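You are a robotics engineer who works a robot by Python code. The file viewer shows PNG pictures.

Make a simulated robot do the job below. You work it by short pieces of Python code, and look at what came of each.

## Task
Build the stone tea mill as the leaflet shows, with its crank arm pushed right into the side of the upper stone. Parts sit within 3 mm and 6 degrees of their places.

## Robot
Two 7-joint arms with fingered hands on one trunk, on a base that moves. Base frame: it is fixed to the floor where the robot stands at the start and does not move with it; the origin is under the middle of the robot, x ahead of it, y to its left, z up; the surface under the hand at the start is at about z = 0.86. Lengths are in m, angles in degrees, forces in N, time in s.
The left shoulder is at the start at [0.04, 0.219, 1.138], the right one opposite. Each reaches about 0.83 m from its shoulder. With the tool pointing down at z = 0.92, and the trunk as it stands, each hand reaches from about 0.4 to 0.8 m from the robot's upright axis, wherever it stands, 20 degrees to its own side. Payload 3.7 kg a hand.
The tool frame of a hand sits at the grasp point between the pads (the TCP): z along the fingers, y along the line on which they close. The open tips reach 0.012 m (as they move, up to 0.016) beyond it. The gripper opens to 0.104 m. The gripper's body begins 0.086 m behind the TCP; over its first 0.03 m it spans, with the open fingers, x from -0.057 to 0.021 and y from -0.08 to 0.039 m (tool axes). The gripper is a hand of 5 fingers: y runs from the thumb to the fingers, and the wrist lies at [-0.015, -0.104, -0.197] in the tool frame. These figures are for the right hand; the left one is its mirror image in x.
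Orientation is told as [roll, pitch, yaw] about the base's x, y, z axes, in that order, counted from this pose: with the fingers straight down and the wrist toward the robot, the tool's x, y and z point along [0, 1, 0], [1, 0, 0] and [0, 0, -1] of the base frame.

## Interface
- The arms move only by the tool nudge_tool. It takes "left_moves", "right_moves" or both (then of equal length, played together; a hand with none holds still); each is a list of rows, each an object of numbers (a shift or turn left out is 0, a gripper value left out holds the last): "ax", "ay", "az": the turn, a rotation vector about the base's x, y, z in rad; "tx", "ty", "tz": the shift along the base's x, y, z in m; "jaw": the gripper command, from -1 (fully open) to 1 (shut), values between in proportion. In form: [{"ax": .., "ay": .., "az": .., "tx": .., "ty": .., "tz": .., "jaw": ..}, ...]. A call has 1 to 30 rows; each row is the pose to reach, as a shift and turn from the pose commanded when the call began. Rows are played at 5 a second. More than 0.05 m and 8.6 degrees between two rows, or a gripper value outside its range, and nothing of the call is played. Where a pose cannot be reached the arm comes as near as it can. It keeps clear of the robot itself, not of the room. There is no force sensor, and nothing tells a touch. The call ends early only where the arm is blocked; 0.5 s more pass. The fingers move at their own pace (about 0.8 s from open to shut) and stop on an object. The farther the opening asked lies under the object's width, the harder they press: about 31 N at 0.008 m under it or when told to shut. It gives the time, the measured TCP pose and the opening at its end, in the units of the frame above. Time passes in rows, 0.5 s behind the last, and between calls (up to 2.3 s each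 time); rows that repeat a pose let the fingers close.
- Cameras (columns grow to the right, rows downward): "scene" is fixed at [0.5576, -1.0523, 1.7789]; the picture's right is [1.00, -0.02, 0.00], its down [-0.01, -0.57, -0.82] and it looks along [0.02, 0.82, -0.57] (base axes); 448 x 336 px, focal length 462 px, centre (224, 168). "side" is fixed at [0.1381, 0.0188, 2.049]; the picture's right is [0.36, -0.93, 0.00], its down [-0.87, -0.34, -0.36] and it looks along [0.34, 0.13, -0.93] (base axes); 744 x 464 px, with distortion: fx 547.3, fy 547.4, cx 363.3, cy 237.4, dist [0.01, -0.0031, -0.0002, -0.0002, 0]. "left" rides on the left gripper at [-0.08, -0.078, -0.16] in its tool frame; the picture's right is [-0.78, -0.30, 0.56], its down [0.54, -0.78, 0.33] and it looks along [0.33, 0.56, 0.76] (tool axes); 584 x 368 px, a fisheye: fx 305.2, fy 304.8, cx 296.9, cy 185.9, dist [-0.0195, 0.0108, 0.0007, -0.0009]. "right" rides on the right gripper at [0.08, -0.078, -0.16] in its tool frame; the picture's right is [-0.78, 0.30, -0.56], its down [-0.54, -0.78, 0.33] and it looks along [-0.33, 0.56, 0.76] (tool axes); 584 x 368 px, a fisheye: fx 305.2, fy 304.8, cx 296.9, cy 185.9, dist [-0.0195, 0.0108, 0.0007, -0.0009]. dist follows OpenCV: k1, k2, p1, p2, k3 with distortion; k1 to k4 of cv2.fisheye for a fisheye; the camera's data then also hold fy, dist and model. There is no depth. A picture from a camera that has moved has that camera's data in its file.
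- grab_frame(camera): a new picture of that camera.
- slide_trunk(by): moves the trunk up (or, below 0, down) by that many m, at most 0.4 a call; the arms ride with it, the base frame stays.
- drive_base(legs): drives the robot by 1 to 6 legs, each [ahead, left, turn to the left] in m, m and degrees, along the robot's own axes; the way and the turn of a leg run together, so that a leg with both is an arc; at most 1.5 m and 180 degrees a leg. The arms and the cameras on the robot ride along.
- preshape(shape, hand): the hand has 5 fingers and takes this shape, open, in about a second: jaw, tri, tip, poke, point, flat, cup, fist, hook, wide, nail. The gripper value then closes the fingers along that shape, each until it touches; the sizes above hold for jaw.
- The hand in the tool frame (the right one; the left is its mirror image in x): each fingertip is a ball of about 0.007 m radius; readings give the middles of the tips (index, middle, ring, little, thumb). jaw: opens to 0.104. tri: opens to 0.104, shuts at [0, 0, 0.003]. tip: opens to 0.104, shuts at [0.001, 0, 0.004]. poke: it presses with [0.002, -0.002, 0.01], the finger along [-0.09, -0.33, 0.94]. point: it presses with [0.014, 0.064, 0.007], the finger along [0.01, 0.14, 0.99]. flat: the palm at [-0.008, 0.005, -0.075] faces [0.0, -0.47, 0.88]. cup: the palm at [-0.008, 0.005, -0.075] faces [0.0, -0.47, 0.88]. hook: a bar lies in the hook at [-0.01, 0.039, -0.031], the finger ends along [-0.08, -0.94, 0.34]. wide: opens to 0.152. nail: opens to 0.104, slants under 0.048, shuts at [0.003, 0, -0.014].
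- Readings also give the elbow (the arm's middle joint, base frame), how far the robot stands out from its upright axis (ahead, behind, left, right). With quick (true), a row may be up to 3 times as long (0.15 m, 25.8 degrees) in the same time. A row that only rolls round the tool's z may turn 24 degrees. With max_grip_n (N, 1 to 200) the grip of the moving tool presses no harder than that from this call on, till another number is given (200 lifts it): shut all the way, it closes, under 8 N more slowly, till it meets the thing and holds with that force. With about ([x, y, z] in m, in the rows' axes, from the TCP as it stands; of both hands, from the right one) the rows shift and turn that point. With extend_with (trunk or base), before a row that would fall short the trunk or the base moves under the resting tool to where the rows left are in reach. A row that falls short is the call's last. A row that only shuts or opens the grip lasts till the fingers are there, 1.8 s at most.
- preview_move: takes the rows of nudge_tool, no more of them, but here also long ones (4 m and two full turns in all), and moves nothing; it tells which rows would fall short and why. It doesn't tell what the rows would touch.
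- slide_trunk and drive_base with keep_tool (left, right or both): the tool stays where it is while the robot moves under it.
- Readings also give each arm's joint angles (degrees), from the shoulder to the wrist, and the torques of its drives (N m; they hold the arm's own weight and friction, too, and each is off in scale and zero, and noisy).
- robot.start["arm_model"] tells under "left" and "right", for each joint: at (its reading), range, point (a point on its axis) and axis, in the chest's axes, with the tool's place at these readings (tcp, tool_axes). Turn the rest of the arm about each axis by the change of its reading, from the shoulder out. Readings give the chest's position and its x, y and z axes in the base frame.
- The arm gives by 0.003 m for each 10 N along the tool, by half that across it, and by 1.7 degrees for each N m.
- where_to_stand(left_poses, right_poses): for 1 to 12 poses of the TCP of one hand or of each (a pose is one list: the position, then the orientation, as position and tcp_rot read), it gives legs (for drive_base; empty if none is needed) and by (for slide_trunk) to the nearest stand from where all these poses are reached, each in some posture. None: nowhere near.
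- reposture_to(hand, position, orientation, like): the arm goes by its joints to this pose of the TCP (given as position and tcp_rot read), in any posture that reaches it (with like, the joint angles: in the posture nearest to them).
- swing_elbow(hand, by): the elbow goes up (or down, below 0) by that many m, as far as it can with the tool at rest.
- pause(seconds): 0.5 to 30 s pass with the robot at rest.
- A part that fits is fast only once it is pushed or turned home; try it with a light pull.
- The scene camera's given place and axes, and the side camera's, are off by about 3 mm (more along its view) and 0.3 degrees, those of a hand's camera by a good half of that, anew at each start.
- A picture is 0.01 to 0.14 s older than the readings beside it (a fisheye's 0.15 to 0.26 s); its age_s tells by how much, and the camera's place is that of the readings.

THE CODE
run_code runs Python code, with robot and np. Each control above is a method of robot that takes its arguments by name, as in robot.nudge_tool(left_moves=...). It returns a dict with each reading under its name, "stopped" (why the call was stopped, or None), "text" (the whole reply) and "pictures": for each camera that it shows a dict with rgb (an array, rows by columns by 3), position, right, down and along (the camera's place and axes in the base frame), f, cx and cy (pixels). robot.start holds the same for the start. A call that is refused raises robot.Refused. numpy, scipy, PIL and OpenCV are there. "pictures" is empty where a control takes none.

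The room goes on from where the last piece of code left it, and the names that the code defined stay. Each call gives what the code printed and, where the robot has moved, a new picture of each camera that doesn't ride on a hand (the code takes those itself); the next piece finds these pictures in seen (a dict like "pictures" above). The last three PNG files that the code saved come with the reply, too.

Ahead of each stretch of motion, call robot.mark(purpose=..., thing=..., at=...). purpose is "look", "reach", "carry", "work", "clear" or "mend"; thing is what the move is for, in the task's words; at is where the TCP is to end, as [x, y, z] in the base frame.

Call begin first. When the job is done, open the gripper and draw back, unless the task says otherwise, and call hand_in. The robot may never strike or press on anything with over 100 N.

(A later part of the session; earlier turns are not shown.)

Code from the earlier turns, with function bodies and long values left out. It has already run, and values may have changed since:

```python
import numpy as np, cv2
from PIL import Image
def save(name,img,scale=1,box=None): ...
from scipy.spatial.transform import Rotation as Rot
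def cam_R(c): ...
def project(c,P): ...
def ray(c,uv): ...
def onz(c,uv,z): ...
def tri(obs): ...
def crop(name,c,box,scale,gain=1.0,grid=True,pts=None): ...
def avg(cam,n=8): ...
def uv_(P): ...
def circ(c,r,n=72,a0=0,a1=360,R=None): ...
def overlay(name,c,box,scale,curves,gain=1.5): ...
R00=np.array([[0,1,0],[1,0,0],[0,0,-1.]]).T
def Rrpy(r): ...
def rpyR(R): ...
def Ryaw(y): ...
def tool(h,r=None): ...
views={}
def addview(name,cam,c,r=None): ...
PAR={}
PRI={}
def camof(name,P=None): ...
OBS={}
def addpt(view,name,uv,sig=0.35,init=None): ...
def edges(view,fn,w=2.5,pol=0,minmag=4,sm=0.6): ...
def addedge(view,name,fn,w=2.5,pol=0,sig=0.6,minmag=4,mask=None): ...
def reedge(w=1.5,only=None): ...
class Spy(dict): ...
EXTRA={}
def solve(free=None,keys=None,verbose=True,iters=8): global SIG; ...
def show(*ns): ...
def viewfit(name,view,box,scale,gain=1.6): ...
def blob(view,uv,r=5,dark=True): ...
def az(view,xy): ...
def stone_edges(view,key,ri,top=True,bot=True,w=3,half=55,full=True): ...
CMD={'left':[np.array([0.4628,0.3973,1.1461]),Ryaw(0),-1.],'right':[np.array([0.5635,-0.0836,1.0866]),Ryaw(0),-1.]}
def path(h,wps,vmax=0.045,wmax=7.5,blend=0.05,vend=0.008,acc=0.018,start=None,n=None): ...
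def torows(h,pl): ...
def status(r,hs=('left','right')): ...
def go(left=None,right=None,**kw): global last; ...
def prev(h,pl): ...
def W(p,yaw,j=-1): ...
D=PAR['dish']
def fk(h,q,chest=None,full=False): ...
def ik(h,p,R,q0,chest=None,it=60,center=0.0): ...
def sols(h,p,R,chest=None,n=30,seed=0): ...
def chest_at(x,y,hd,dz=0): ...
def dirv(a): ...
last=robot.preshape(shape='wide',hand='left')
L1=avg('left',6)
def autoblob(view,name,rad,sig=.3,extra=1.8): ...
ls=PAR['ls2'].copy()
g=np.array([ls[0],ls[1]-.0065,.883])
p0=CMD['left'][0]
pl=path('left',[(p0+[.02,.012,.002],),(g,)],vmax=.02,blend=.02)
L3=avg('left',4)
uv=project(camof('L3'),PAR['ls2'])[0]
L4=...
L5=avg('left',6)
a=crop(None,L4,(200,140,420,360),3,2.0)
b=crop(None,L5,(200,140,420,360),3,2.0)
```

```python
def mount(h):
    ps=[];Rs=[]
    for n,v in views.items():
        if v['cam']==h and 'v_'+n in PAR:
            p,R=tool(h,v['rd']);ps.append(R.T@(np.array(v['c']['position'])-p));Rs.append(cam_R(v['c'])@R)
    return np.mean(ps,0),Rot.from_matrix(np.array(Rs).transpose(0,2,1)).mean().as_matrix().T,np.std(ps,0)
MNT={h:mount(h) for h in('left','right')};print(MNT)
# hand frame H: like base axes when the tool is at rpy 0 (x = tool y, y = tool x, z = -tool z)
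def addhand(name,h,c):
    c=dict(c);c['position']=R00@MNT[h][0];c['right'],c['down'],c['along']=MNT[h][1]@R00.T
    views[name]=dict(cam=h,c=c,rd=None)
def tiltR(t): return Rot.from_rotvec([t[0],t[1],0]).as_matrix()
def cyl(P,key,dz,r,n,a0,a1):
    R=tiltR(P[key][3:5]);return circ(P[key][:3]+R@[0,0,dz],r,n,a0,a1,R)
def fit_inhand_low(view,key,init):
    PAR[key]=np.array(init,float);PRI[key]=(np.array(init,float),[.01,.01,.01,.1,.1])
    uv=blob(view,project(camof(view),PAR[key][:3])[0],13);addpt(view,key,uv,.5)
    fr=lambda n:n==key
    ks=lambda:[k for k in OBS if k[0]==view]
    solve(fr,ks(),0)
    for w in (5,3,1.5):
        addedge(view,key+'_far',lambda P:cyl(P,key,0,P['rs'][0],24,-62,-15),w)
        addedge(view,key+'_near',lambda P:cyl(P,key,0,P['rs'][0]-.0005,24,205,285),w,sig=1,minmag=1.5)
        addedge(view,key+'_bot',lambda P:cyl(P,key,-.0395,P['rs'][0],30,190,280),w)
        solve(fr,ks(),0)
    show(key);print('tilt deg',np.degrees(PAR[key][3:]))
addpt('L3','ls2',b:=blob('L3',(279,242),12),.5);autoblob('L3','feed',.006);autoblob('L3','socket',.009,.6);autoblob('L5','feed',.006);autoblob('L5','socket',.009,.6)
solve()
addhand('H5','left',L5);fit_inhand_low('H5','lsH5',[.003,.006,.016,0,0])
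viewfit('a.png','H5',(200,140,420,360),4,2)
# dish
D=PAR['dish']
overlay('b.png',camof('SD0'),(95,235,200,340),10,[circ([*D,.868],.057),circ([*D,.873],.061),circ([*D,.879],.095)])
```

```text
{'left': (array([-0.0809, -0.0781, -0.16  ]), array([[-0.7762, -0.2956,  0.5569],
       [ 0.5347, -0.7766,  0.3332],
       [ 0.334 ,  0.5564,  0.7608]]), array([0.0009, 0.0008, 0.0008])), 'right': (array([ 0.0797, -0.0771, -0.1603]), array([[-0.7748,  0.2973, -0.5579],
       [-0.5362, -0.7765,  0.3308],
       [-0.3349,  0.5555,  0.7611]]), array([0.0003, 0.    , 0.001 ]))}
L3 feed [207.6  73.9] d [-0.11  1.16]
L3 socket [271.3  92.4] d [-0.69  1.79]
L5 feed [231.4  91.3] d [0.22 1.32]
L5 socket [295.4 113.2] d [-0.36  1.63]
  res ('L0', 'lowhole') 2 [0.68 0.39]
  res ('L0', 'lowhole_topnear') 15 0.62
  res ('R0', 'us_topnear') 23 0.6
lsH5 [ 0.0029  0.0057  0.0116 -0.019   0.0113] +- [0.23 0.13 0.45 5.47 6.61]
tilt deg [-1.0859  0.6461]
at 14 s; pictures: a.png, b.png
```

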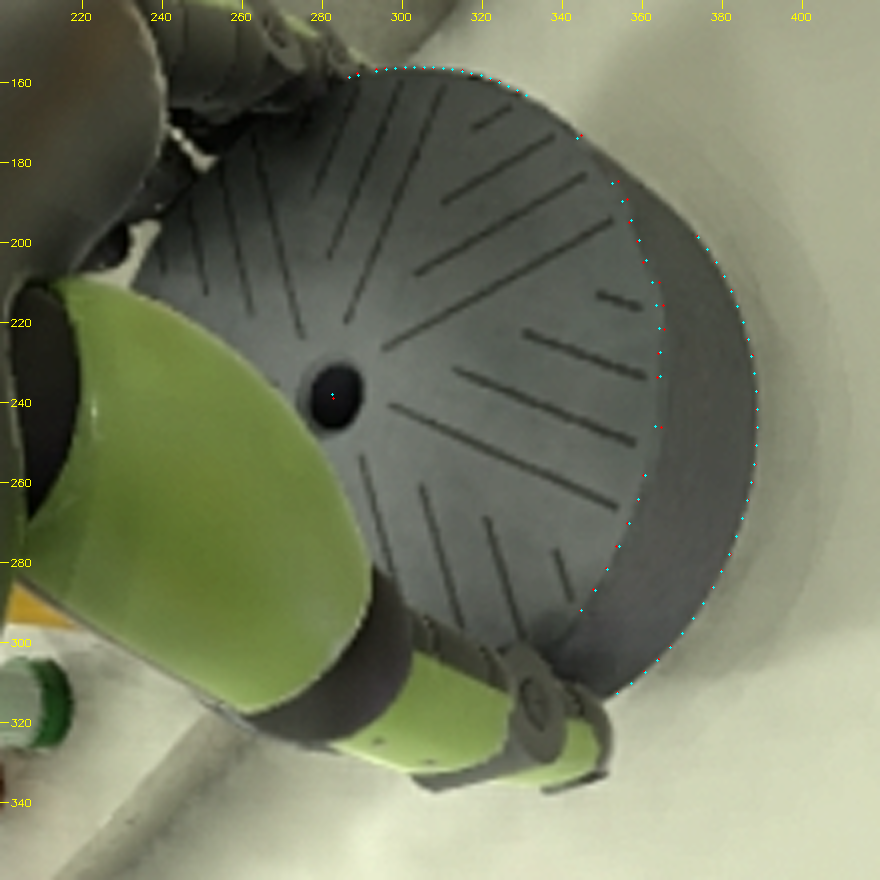

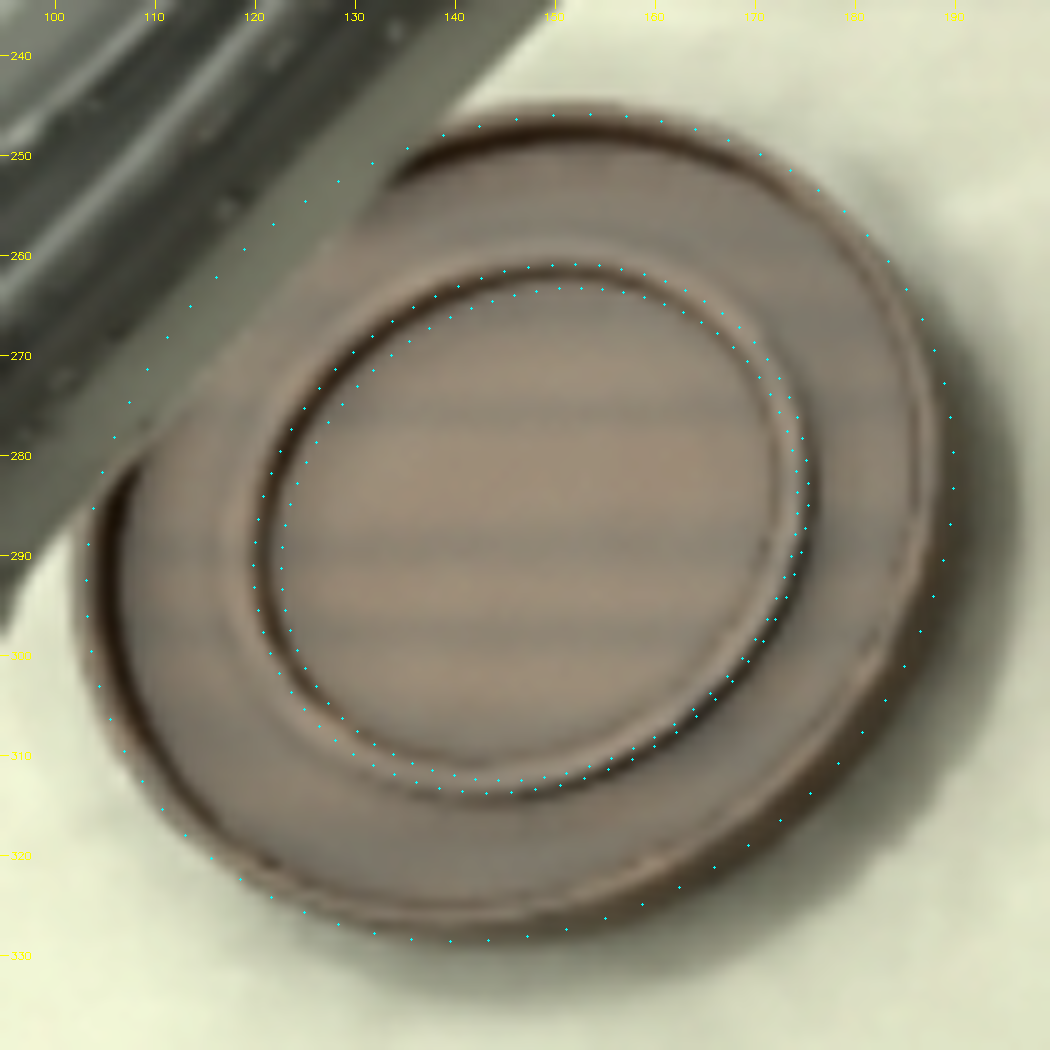

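```python
for n,v in views.items():
    if v['cam'] in('left','right') and v['rd']:
        h=v['cam'];p,R=tool(h,v['rd'])
        print(n,R.T@(np.array(v['c']['position'])-p),np.round(np.degrees(Rot.from_matrix((cam_R(v['c'])@R).T@MNT[h][1]).as_rotvec()),2),'v',np.round(PAR['v_'+n][:3]*57.3,2),np.round(PAR['v_'+n][3:]*1000,2),v['rd']['chest position'],v['rd']['robot x, y, heading'])
r=robot.grab_frame(camera='left');print(r['text'],r['taken']);print(r['pictures']['left']['position'],L5['position'])
PAR['dish']=np.array([.2796,.5915]);PAR['dg']=np.array([.057,.868,.874,.096,.879])  # ring inner r, floor z, ring top z, outer r, rim top z
PRI['dg']=(PAR['dg'].copy(),[.002,.003,.003,.003,.004])
def dish_edges(v,w=2,far=(105,255),near=(-60,60),mask=None,parts='abcd',key='dish'):
    a=az(v,PAR[key])
    C=lambda P,r,z,rg,n=24:circ([*P[key],z],r,n,a+rg[0],a+rg[1])
    if 'a' in parts: addedge(v,key+'_rimfar',lambda P:C(P,P['dg'][3],P['dg'][4],far),w,pol=1,mask=mask)
    if 'b' in parts: addedge(v,key+'_botnear',lambda P:C(P,P['dg'][3],P['zt'][0]+.0005,near),w,pol=1,mask=mask)
    if 'c' in parts: addedge(v,key+'_ringfloor',lambda P:C(P,P['dg'][0],P['dg'][1],(120,240)),w,pol=-1,mask=mask)
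    if 'd' in parts: addedge(v,key+'_ringtop',lambda P:C(P,P['dg'][0]+.0005,P['dg'][2],(120,240)),w,pol=1,mask=mask)
dish_edges('SD0',2,far=(75,285),mask=lambda uv:~((uv[:,0]<144)&(uv[:,1]<288)&(uv[:,0]+uv[:,1]<392)))
dish_edges('SC0',2,far=(140,290),near=(-70,-15),mask=lambda uv:(uv[:,0]<142)|((uv[:,1]<117)&(uv[:,0]<147)))
solve();reedge();solve();show('dish','dg','zt')
a=viewfit(None,'SD0',(95,235,200,340),8);b=viewfit(None,'SC0',(110,90,170,150),14)
Image.fromarray(np.hstack([a,b])).save('a.png')
```

```text
L0 [-0.082  -0.0775 -0.1607] [0.01 0.13 0.03] v [0.01 0.03 0.01] [-0.02  0.   -0.12] [0.0031, 0.0019, 1.1376] [-0.0005, 0.0035, 0.4]
R0 [ 0.08   -0.0771 -0.1614] [ 0.02 -0.05 -0.05] v [-0.01  0.    0.02] [-0.01  0.01  0.  ] [0.0031, 0.0019, 1.1376] [-0.0005, 0.0035, 0.4]
L1 [-0.0814 -0.0782 -0.1605] [-0.09 -0.05  0.09] v [-0.08 -0.03 -0.02] [-0.07  0.12  0.12] [0.0019, 0.0005, 1.1364] [-0.0005, 0.0035, 0.4]
L2 [-0.0815 -0.0789 -0.1609] [-0.01 -0.02 -0.07] v [-0.05  0.01  0.01] [-0.03  0.19  0.11] [0.0028, -0.0001, 1.1387] [-0.0005, 0.0035, 0.4]
R2 [ 0.0794 -0.0771 -0.1593] [-0.02  0.05  0.05] v [0. 0. 0.] [0. 0. 0.] [0.0028, -0.0001, 1.1387] [-0.0005, 0.0035, 0.4]
L3 [-0.08   -0.0784 -0.1588] [ 0.   -0.05  0.01] v [ 0.04  0.02 -0.  ] [ 0.15 -0.15 -0.03] [0.0028, 0.0001, 1.1387] [-0.0005, 0.0035, 0.4]
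L4 [-0.081  -0.0766 -0.1596] [ 0.08 -0.03 -0.18] v [0. 0. 0.] [0. 0. 0.] [0.0024, -0.0002, 1.1381] [-0.0005, 0.0035, 0.4]
L5 [-0.0793 -0.0788 -0.1595] [0.01 0.02 0.11] v [ 0.05 -0.01  0.01] [-0.03 -0.17 -0.07] [0.0043, 0.001, 1.1379] [-0.0005, 0.0035, 0.4]
taken 
[0.3937 0.0676 1.0787] [0.3937 0.0676 1.0787]
  res ('L0', 'lowhole') 2 [0.68 0.43]
  res ('L0', 'lowhole_topnear') 15 0.58
  res ('R0', 'us_topnear') 23 0.61
  res ('H5', 'lsH5') 2 [-0.22 -1.  ]
  res ('H5', 'lsH5_near') 19 0.68
  res ('L0', 'lowhole') 2 [0.69 0.43]
  res ('L0', 'lowhole_topnear') 15 0.62
  res ('R0', 'us_topnear') 23 0.68
  res ('H5', 'lsH5') 2 [-0.43 -0.73]
dish [0.2808 0.5942] +- [1.92 2.19]
dg [0.0567 0.8667 0.8756 0.0958 0.8781] +- [0.61 1.51 1.5  0.45 1.67]
zt [0.8589] +- [1.33]
at 14 s; pictures: a.png
```

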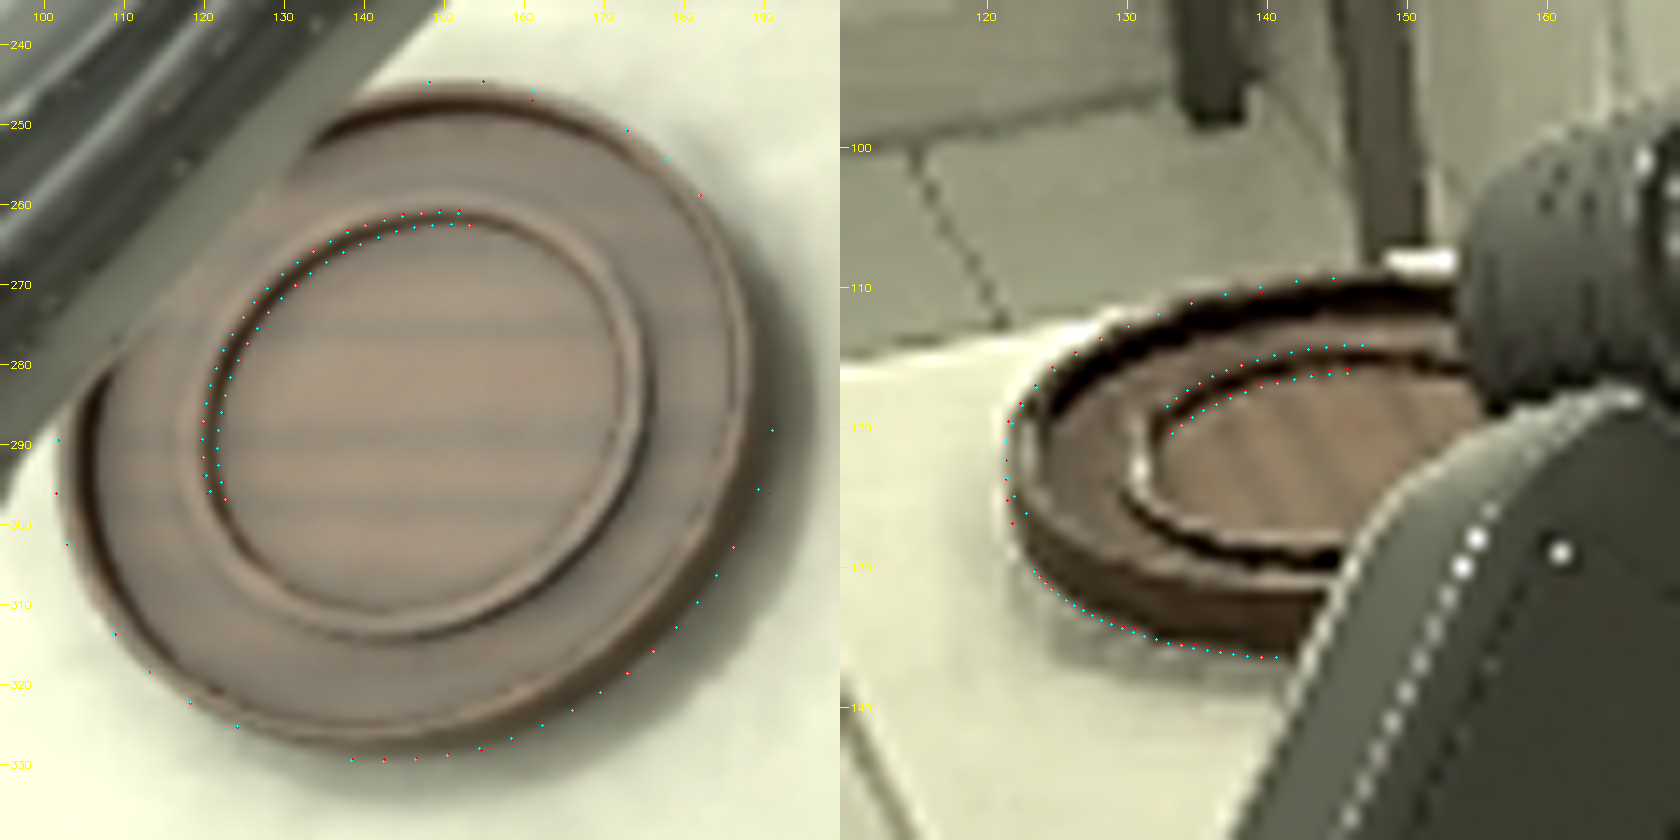

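```python
for h,sx in (('left',-1),('right',1)): MNT[h]=(np.array([.08*sx,-.078,-.16]),MNT[h][1],None)
Mx=np.diag([-1,1,1.]);Rm=Rot.from_matrix([MNT['left'][1].T,(np.diag([-1,1,1.])@MNT['right'][1]@Mx).T]).mean([7,2]).as_matrix().T
MNT['left']=(MNT['left'][0],Rm,None);MNT['right']=(MNT['right'][0],np.diag([-1,1,1.])@Rm@Mx,None);print(MNT)
def fuse(name,w=.7):
    v=views[name];h=v['cam'];c0=v.setdefault('c0',v['c']);p,R=tool(h,v['rd'])
    c=dict(c0);c['position']=w*(p+R@MNT[h][0])+(1-w)*np.array(c0['position'])
    Rr=Rot.from_matrix([(MNT[h][1]@R.T).T,cam_R(c0).T]).mean([.5,.5]).as_matrix().T
    c['right'],c['down'],c['along']=Rr;v['c']=c
    PRI['v_'+name]=(np.zeros(6),np.r_[[0.0015]*3,[0.0006]*3])
def snap(name,cam,n=6):
    c=avg(cam,n);addview(name,cam,c)
    if cam in('left','right'): fuse(name)
    return c
for n in list(views):
    if 'v_'+n in PAR: fuse(n)
addhand('H5','left',L5)
solve();reedge();solve();show('dish','dg','zt','lsH5','c_left')
def held(target,R,inH):
    """TCP position that puts the in-hand point inH (hand frame) at target with tool rotation R"""
    return np.array(target)-R@R00.T@np.array(inH[:3])
Rd=Ryaw(45);top=held([*PAR['dish'],.975],Rd,PAR['lsH5'])
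p0=CMD['left'][0]
pl=path('left',[([p0[0]-.012,p0[1]-.003,1.065],),([top[0]+.012,top[1]-.04,1.065],Ryaw(42)),(top,Rd)],vmax=.04,acc=.012,blend=.06)
print(len(pl));prev('left',pl)
```

```text
{'left': (array([-0.08 , -0.078, -0.16 ]), array([[-0.7759, -0.296 ,  0.5571],
       [ 0.5351, -0.7766,  0.3326],
       [ 0.3342,  0.5562,  0.7609]]), None), 'right': (array([ 0.08 , -0.078, -0.16 ]), array([[-0.7759,  0.296 , -0.5571],
       [-0.5351, -0.7766,  0.3326],
       [-0.3342,  0.5562,  0.7609]]), None)}
  res ('L0', 'lowhole') 2 [0.61 0.39]
  res ('L0', 'lowhole_topnear') 15 0.63
  res ('R0', 'us_topnear') 23 0.7
  res ('H5', 'lsH5') 2 [-0.43 -0.73]
  res ('L0', 'lowhole') 2 [0.61 0.39]
  res ('L0', 'lowhole_topnear') 15 0.59
  res ('R0', 'us_topnear') 23 0.69
  res ('H5', 'lsH5') 2 [-0.48 -0.66]
dish [0.281  0.5946] +- [1.97 2.29]
dg [0.0567 0.8667 0.8756 0.0959 0.8782] +- [0.61 1.53 1.52 0.46 1.69]
zt [0.8589] +- [1.36]
lsH5 [ 0.0032  0.0064  0.0107 -0.0289  0.0043] +- [1.54 1.43 1.46 5.73 6.72]
c_left [-0.0017  0.0012 -0.0011  0.0008 -0.0002  0.0007] +- [2.27 1.99 1.73 1.3  1.38 1.55]
21
every row is in reach
left fingertips at the last pose, as now bent (base frame): [[0.332, 0.627, 0.963], [0.317, 0.637, 0.96], [0.303, 0.647, 0.964], [0.29, 0.656, 0.981], [0.243, 0.546, 0.963]]
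at 14 s; pictures: scene, side
```

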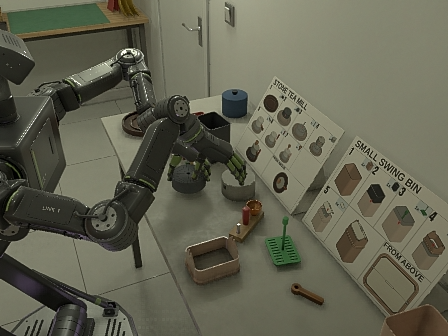

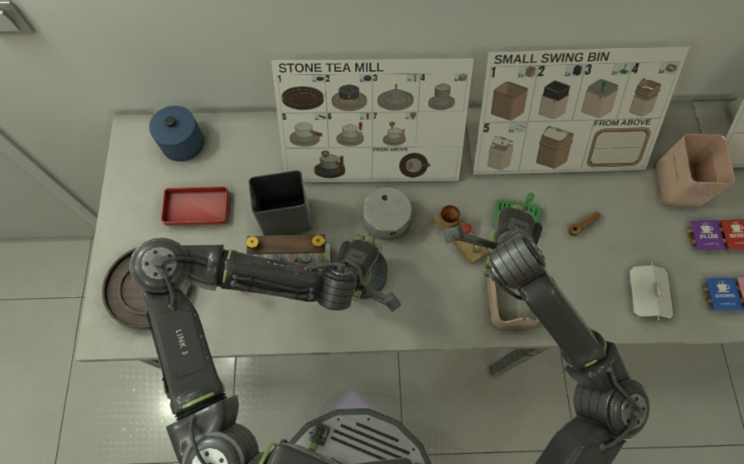

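```python
go(left=pl);print(last['left_fingertips'])
L6=snap('L6','left');save('l.png',np.clip(L6['rgb']*1.5,0,255).astype(np.uint8),2)
SD6=snap('SD6','side');SC6=snap('SC6','scene')
```

```text
t 18.9 stopped: None
left [0.2833 0.5885 0.9642] [0.0, 0.1, 44.9] gap 0.0985 err mm [ 0.1  0.8 -0.1] deg [-0.1  0.1 -0.1]
   q [127.4, 120.4, -105.5, 119.6, 56.9, -86.4, 40.4] tau [2.94, -9.79, 8.39, 1.9, -1.29, 1.55, 0.15] elbow [-0.0711, 0.503, 1.049]
[[-0.0058, 0.0596, 0.0022], [0.0116, 0.0588, 0.0057], [0.0278, 0.056, 0.001], [0.0428, 0.0524, -0.0173], [-0.0001, -0.0605, 0.0009]]
at 19 s; pictures: scene, side, l.png
```

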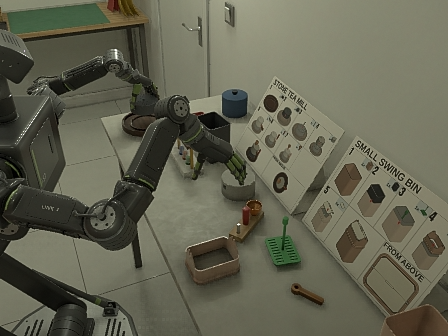

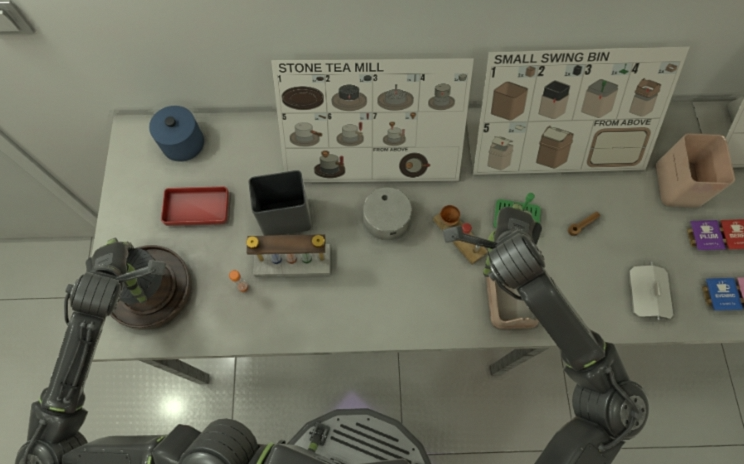

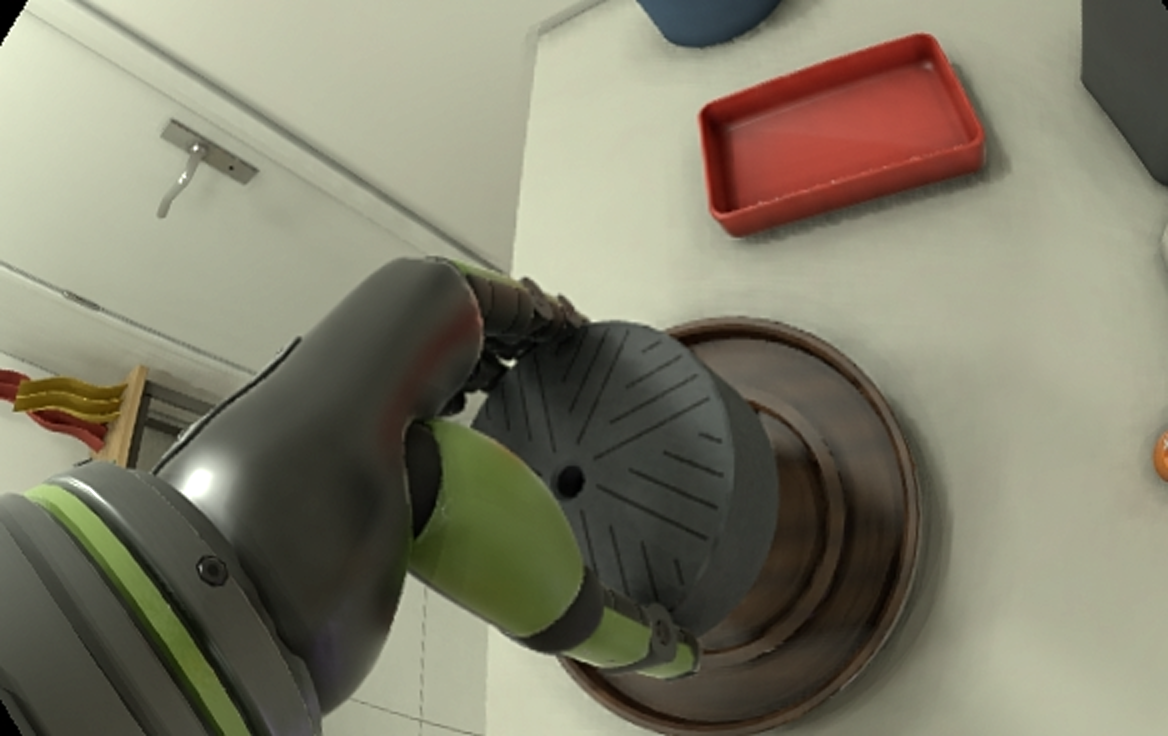

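```python
addhand('H6','left',L6);fit_inhand_low('H6','lsH6',PAR['lsH5'])
viewfit('a.png','H6',(200,140,420,360),4,1.6)
Dd=PAR['dish'];dg=PAR['dg']
overlay('b.png',camof('L6'),(270,140,490,368),5,[circ([*Dd,dg[1]],dg[0]),circ([*Dd,dg[2]],dg[0]),circ([*Dd,dg[4]],dg[3])],2.0)
crop('c.png',L6,(270,140,490,368),5,2.2)
```

```text
lsH6 [0.0028 0.0069 0.0081 0.0044 0.0216] +- [0.25 0.14 0.51 5.07 6.71]
tilt deg [0.2509 1.2376]
at 19 s; pictures: a.png, b.png, c.png
```

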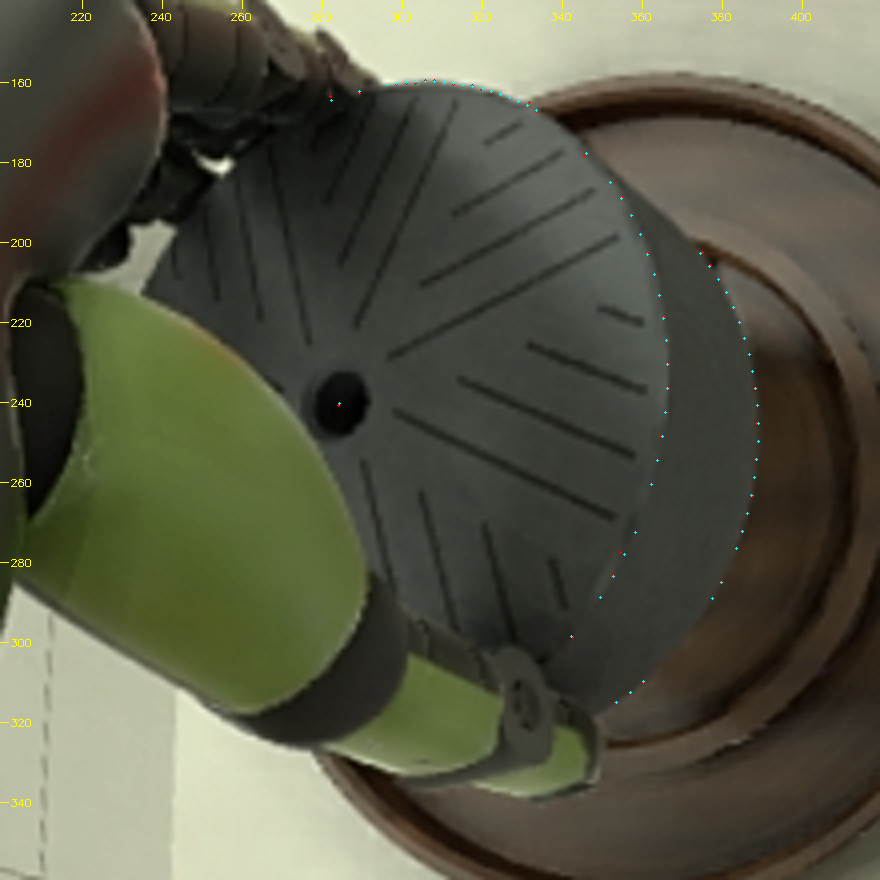

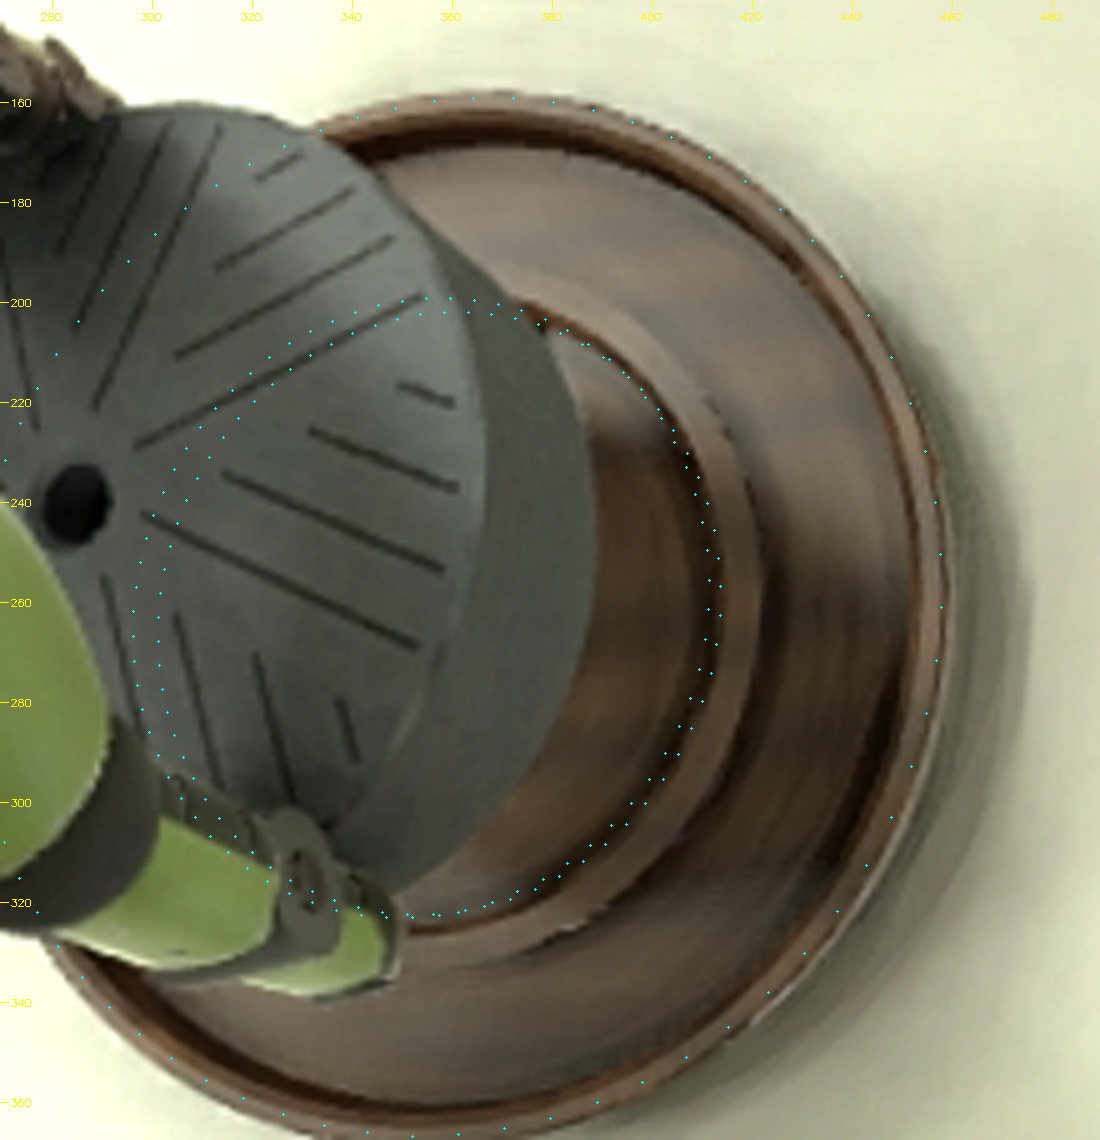

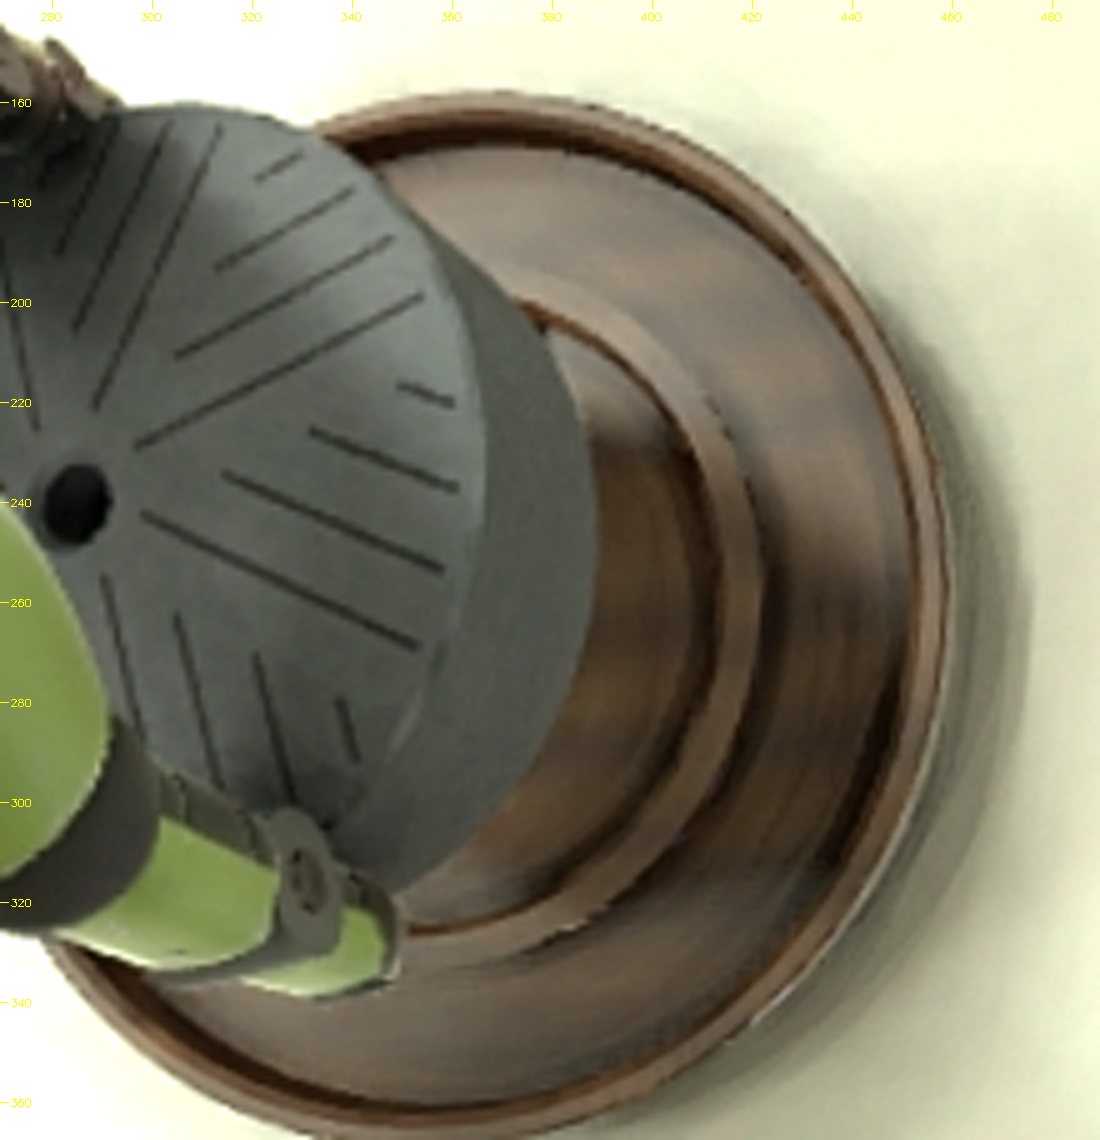

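```python
PAR['dg2']=np.array([.058]);PRI['dg2']=(np.array([.058]),[.002])
print('az',az('L6',PAR['dish']))
m6=lambda uv:(uv[:,0]>340)|((uv[:,1]>335)&(uv[:,0]>290))
addedge('L6','dish_rim',lambda P:circ([*P['dish'],P['dg'][4]],P['dg'][3],60,170,400),3,pol=1,mask=m6)
addedge('L6','dish_ringin',lambda P:circ([*P['dish'],P['dg'][2]],P['dg2'][0],40,225,375),3,pol=1,minmag=2,mask=lambda uv:uv[:,0]>356)
solve();reedge();solve();show('dish','dg','dg2','zt','lsH6','c_left','v_L6')
viewfit('b.png','L6',(270,140,490,368),4,2.0)
```

```text
az -87.78222503029657
  res ('L0', 'lowhole') 2 [0.84 0.4 ]
  res ('L0', 'lowhole_topnear') 15 0.74
  res ('R0', 'us_topnear') 23 0.7
  res ('H5', 'lsH5') 2 [-0.49 -0.65]
  res ('L0', 'lowhole') 2 [0.82 0.43]
  res ('L0', 'lowhole_topnear') 14 0.66
  res ('R0', 'us_topnear') 23 0.69
  res ('H5', 'lsH5') 2 [-0.51 -0.67]
dish [0.281  0.5932] +- [1.23 1.32]
dg [0.0567 0.8678 0.8766 0.0959 0.8809] +- [0.54 1.48 1.42 0.41 1.46]
dg2 [0.0586] +- [0.3]
zt [0.8594] +- [1.34]
lsH6 [0.0034 0.0068 0.0067 0.0033 0.0219] +- [1.13 1.1  1.41 5.39 7.01]
c_left [-0.0013  0.0022 -0.0015  0.0013 -0.0002  0.002 ] +- [2.12 1.93 1.63 1.1  1.1  1.25]
v_L6 [-0.0001  0.0004 -0.      0.0004  0.0001  0.0007] +- [1.43 1.46 1.48 0.56 0.56 0.56]
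at 19 s; pictures: b.png
```

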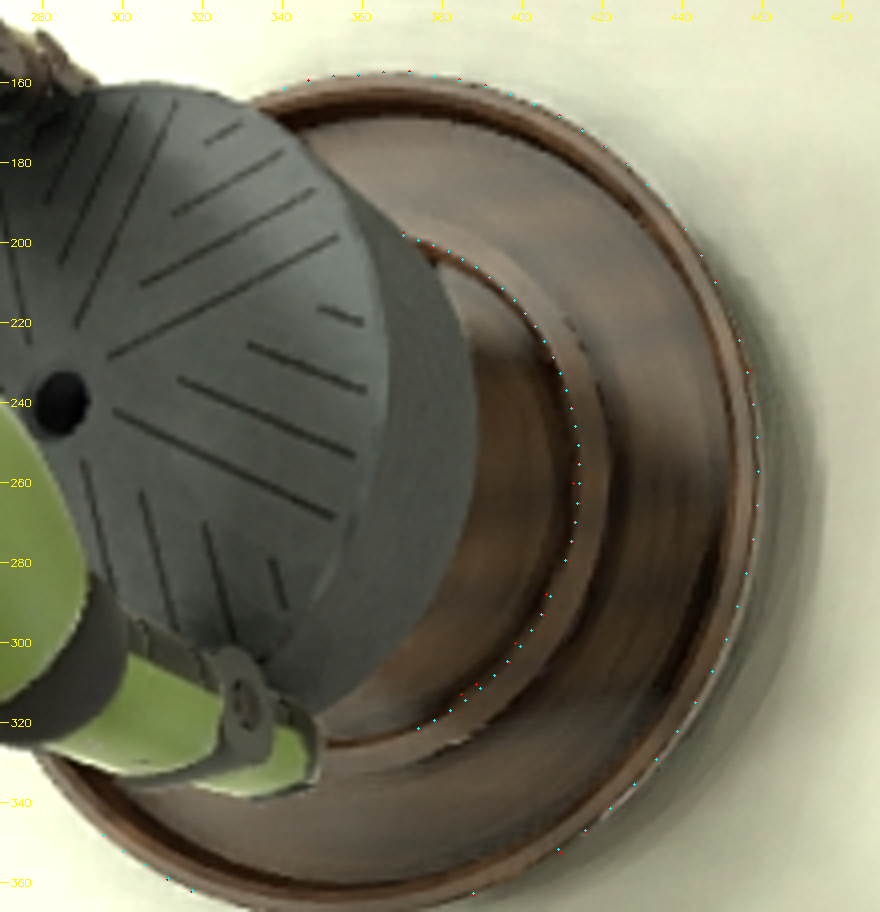

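```python
CMD['left'][0]=CMD['left'][0]+[0.0001,0.0006,0]
Rd2=Rot.from_euler('z',45,degrees=True).as_matrix()@tiltR(-.7*PAR['lsH6'][3:])@R00
bot=PAR['lsH6'][:3]+tiltR(PAR['lsH6'][3:])@[0,0,-.04]
e=held([*PAR['dish'],.8675],Rd2,bot);print(e)
robot.mark(purpose='carry',thing='lower stone',at=e.tolist())
pl=path('left',[(e+[0,0,.025],Rd2),(e,)],vmax=.016,vend=.002,acc=.004,blend=.015)
print(len(pl));go(left=pl)
L7=snap('L7','left');addhand('H7','left',L7);fit_inhand_low('H7','lsH7',PAR['lsH6'])
save('l.png',np.clip(L7['rgb']*1.7,0,255).astype(np.uint8),2)
p,R=tool('left');print('top in world',p+R@R00.T@PAR['lsH7'][:3],np.degrees(R@R00.T@tiltR(PAR['lsH7'][3:])@[0,0,1]))
```

```text
[0.2837 0.5863 0.9007]
8
t 20.9 stopped: None
left [0.2837 0.585  0.9047] [0.1, -1.4, 44.8] gap 0.0988 err mm [-0.  -1.3  4. ] deg [ 0.5 -0.2 -0.2]
   q [127.2, 125.2, -116.2, 120.6, 48.7, -76.3, 42.8] tau [0.15, -6.57, 6.02, 1.75, -0.86, 0.92, 0.14] elbow [-0.0877, 0.4903, 1.029]
lsH7 [ 0.0037  0.0066  0.0049 -0.0381  0.0077] +- [0.28 0.18 0.67 5.83 7.4 ]
tilt deg [-2.1857  0.4393]
top in world [0.2816 0.5922 0.9097] [-2.1503  0.8033 57.2498]
at 21 s; pictures: scene, side, l.png
```

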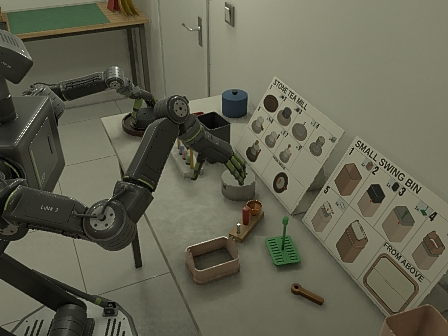

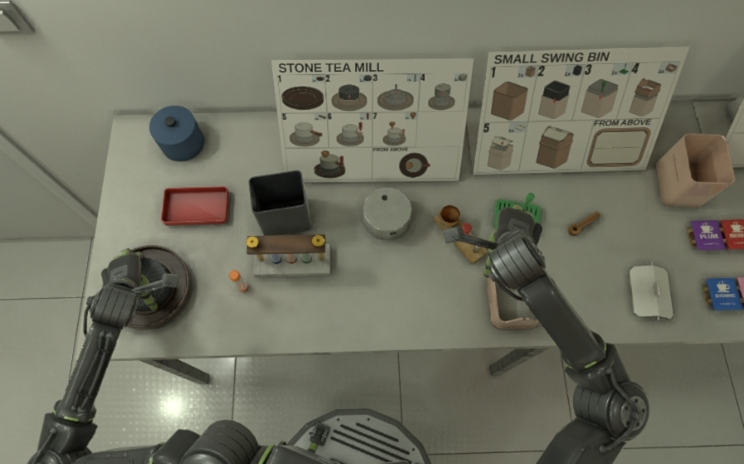

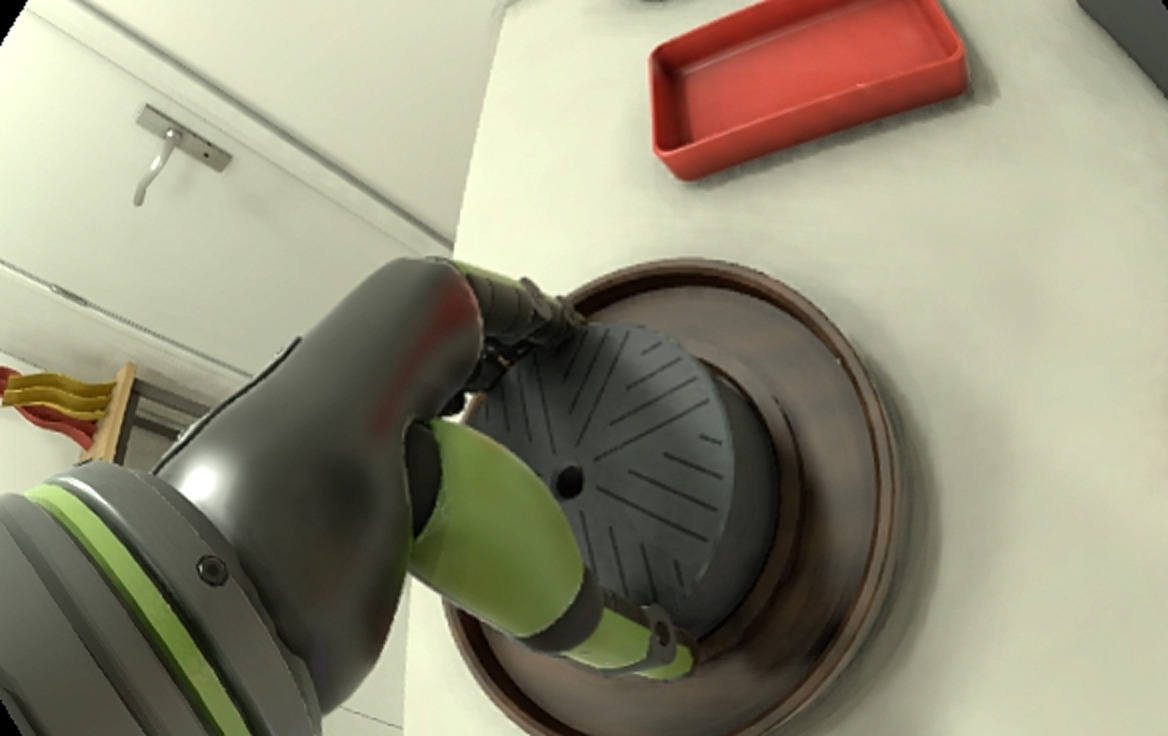

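```python
robot.mark(purpose='clear',thing='lower stone',at=[.284,.58,.98])
p0=CMD['left'][0].copy()
pl=[(p0+[0,0,.002],Rd2,-.9)]
pl=[(p0,Rd2,-.9)]+path('left',[(p0+[0,0,.04],None,-.9),(p0+[.003,-.008,.075],Ryaw(45),-.9)],start=[p0,Rd2,-.9],vmax=.03,acc=.012)
go(left=pl)
L8=snap('L8','left');save('l.png',np.clip(L8['rgb']*1.7,0,255).astype(np.uint8),2)
```

```text
t 24.4 stopped: None
left [0.2869 0.5781 0.9762] [0.0, 0.0, 44.9] gap 0.1449 err mm [ 0.2 -0.2  0.5] deg [-0.  -0.  -0.1]
   q [127.6, 119.0, -104.3, 120.9, 57.8, -88.6, 42.1] tau [0.33, -6.73, 5.06, 1.59, -0.67, 0.69, 0.18] elbow [-0.063, 0.5067, 1.0497]
at 24 s; pictures: scene, side, l.png
```

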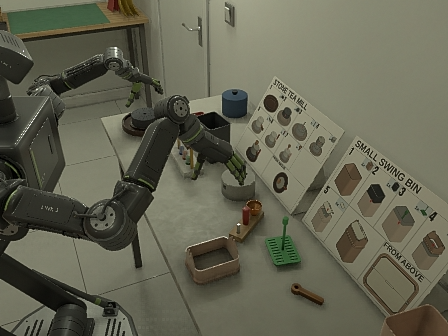

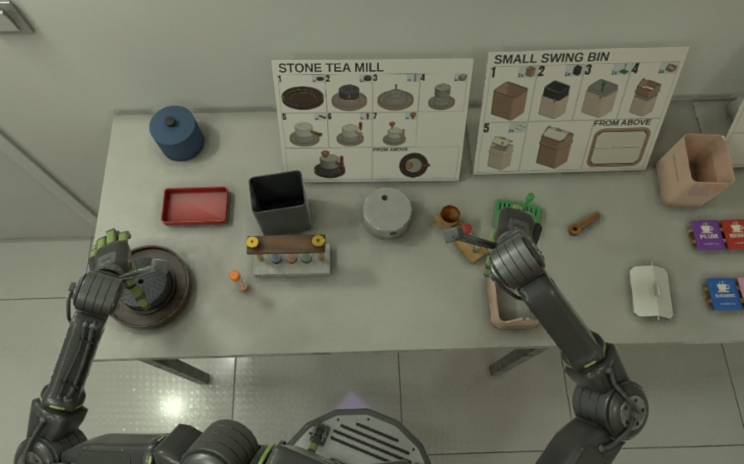

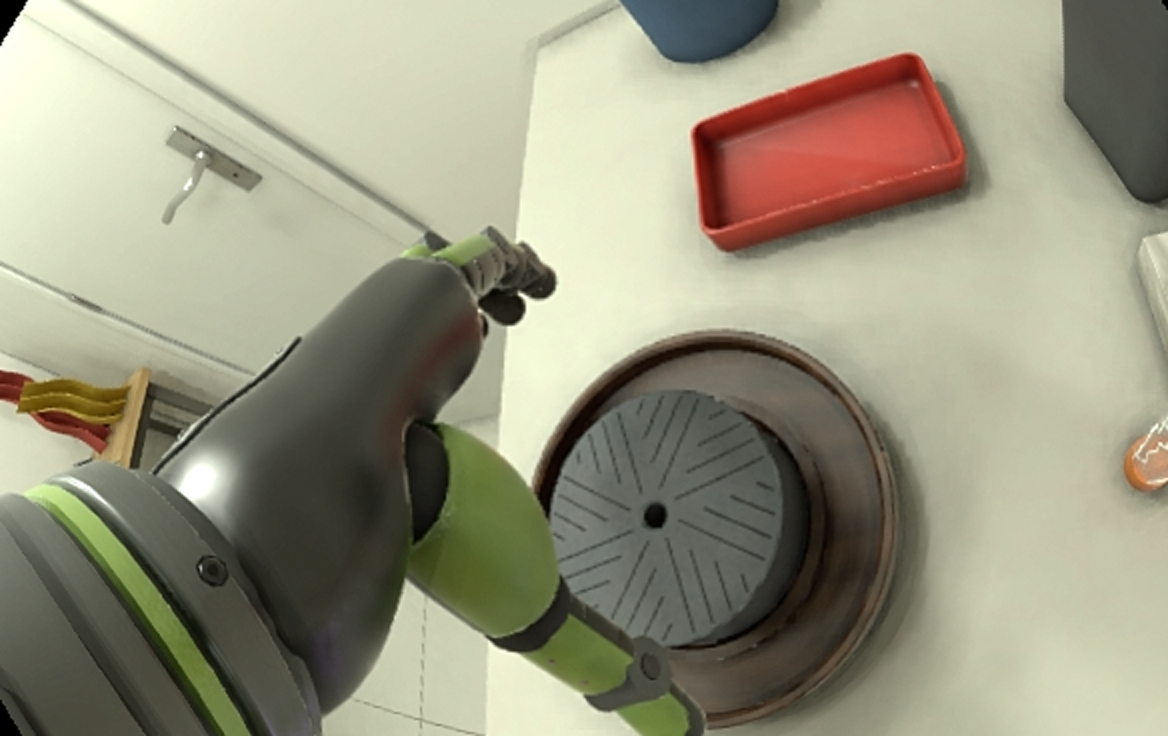

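```python
PAR['lh']=np.r_[PAR['dish'],.9097]
addedge('L8','lh_far',lambda P:circ(P['lh'],P['rs'][0],40,10,130),3)
addedge('L8','lh_near',lambda P:circ(P['lh'],P['rs'][0]-.0005,30,205,330),3,sig=1)
addedge('L8','dish_rim',lambda P:circ([*P['dish'],P['dg'][4]],P['dg'][3],60,215,460),3,pol=1)
addedge('L7','dish_rim',lambda P:circ([*P['dish'],P['dg'][4]],P['dg'][3],60,215,410),3,pol=1,mask=lambda uv:uv[:,0]>300)
solve();reedge();solve();show('dish','lh','c_left','v_L8','v_L7')
viewfit('a.png','L8',(255,150,470,368),5,1.6)
a=crop(None,L1,(370,60,480,140),9,2.2);save('b.png',a)
for nm,uv,z in (('plunger top',(529.5,196),.97),('plunger foot',(516,215),.865),('frame corner',(490,275),.915)): print(nm,onz(camof('SD0'),[uv],z))
print(tri([(camof('SD0'),(529.5,196)),(camof('SC0'),(284.8,219.5))]))
```

```text
res ('L0', 'lowhole') 2 [0.83 0.45]
  res ('L0', 'lowhole_topnear') 14 0.65
  res ('R0', 'us_topnear') 23 0.68
  res ('H5', 'lsH5') 2 [-0.51 -0.67]
  res ('H7', 'lsH7') 2 [ 2.2  -0.76]
  res ('H7', 'lsH7_far') 7 0.68
  res ('L0', 'lowhole') 2 [0.84 0.44]
  res ('L0', 'lowhole_topnear') 14 0.66
  res ('R0', 'us_topnear') 23 0.7
  res ('H5', 'lsH5') 2 [-0.52 -0.67]
  res ('H7', 'lsH7') 2 [ 2.55 -0.65]
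dish [0.281  0.5934] +- [1.09 1.16]
lh [0.2811 0.5918 0.9124] +- [1.1  1.16 1.5 ]
c_left [-0.0021  0.0026 -0.0012  0.0012 -0.0002  0.0021] +- [2.   1.75 1.59 1.05 1.05 1.2 ]
v_L8 [-0.0007  0.0003  0.      0.0002  0.0004 -0.0001] +- [1.3  1.29 1.47 0.45 0.45 0.42]
v_L7 [-0.0001  0.0002  0.0002  0.     -0.0001  0.0004] +- [1.36 1.38 1.49 0.44 0.43 0.45]
plunger top [[ 0.7484 -0.1331  0.97  ]]
plunger foot [[ 0.7482 -0.1307  0.865 ]]
frame corner [[ 0.565  -0.1098  0.915 ]]
(array([ 0.7414, -0.1316,  0.9813]), [array([-0.04,  0.22]), array([ 0.28, -0.2 ])])
at 24 s; pictures: a.png, b.png
```

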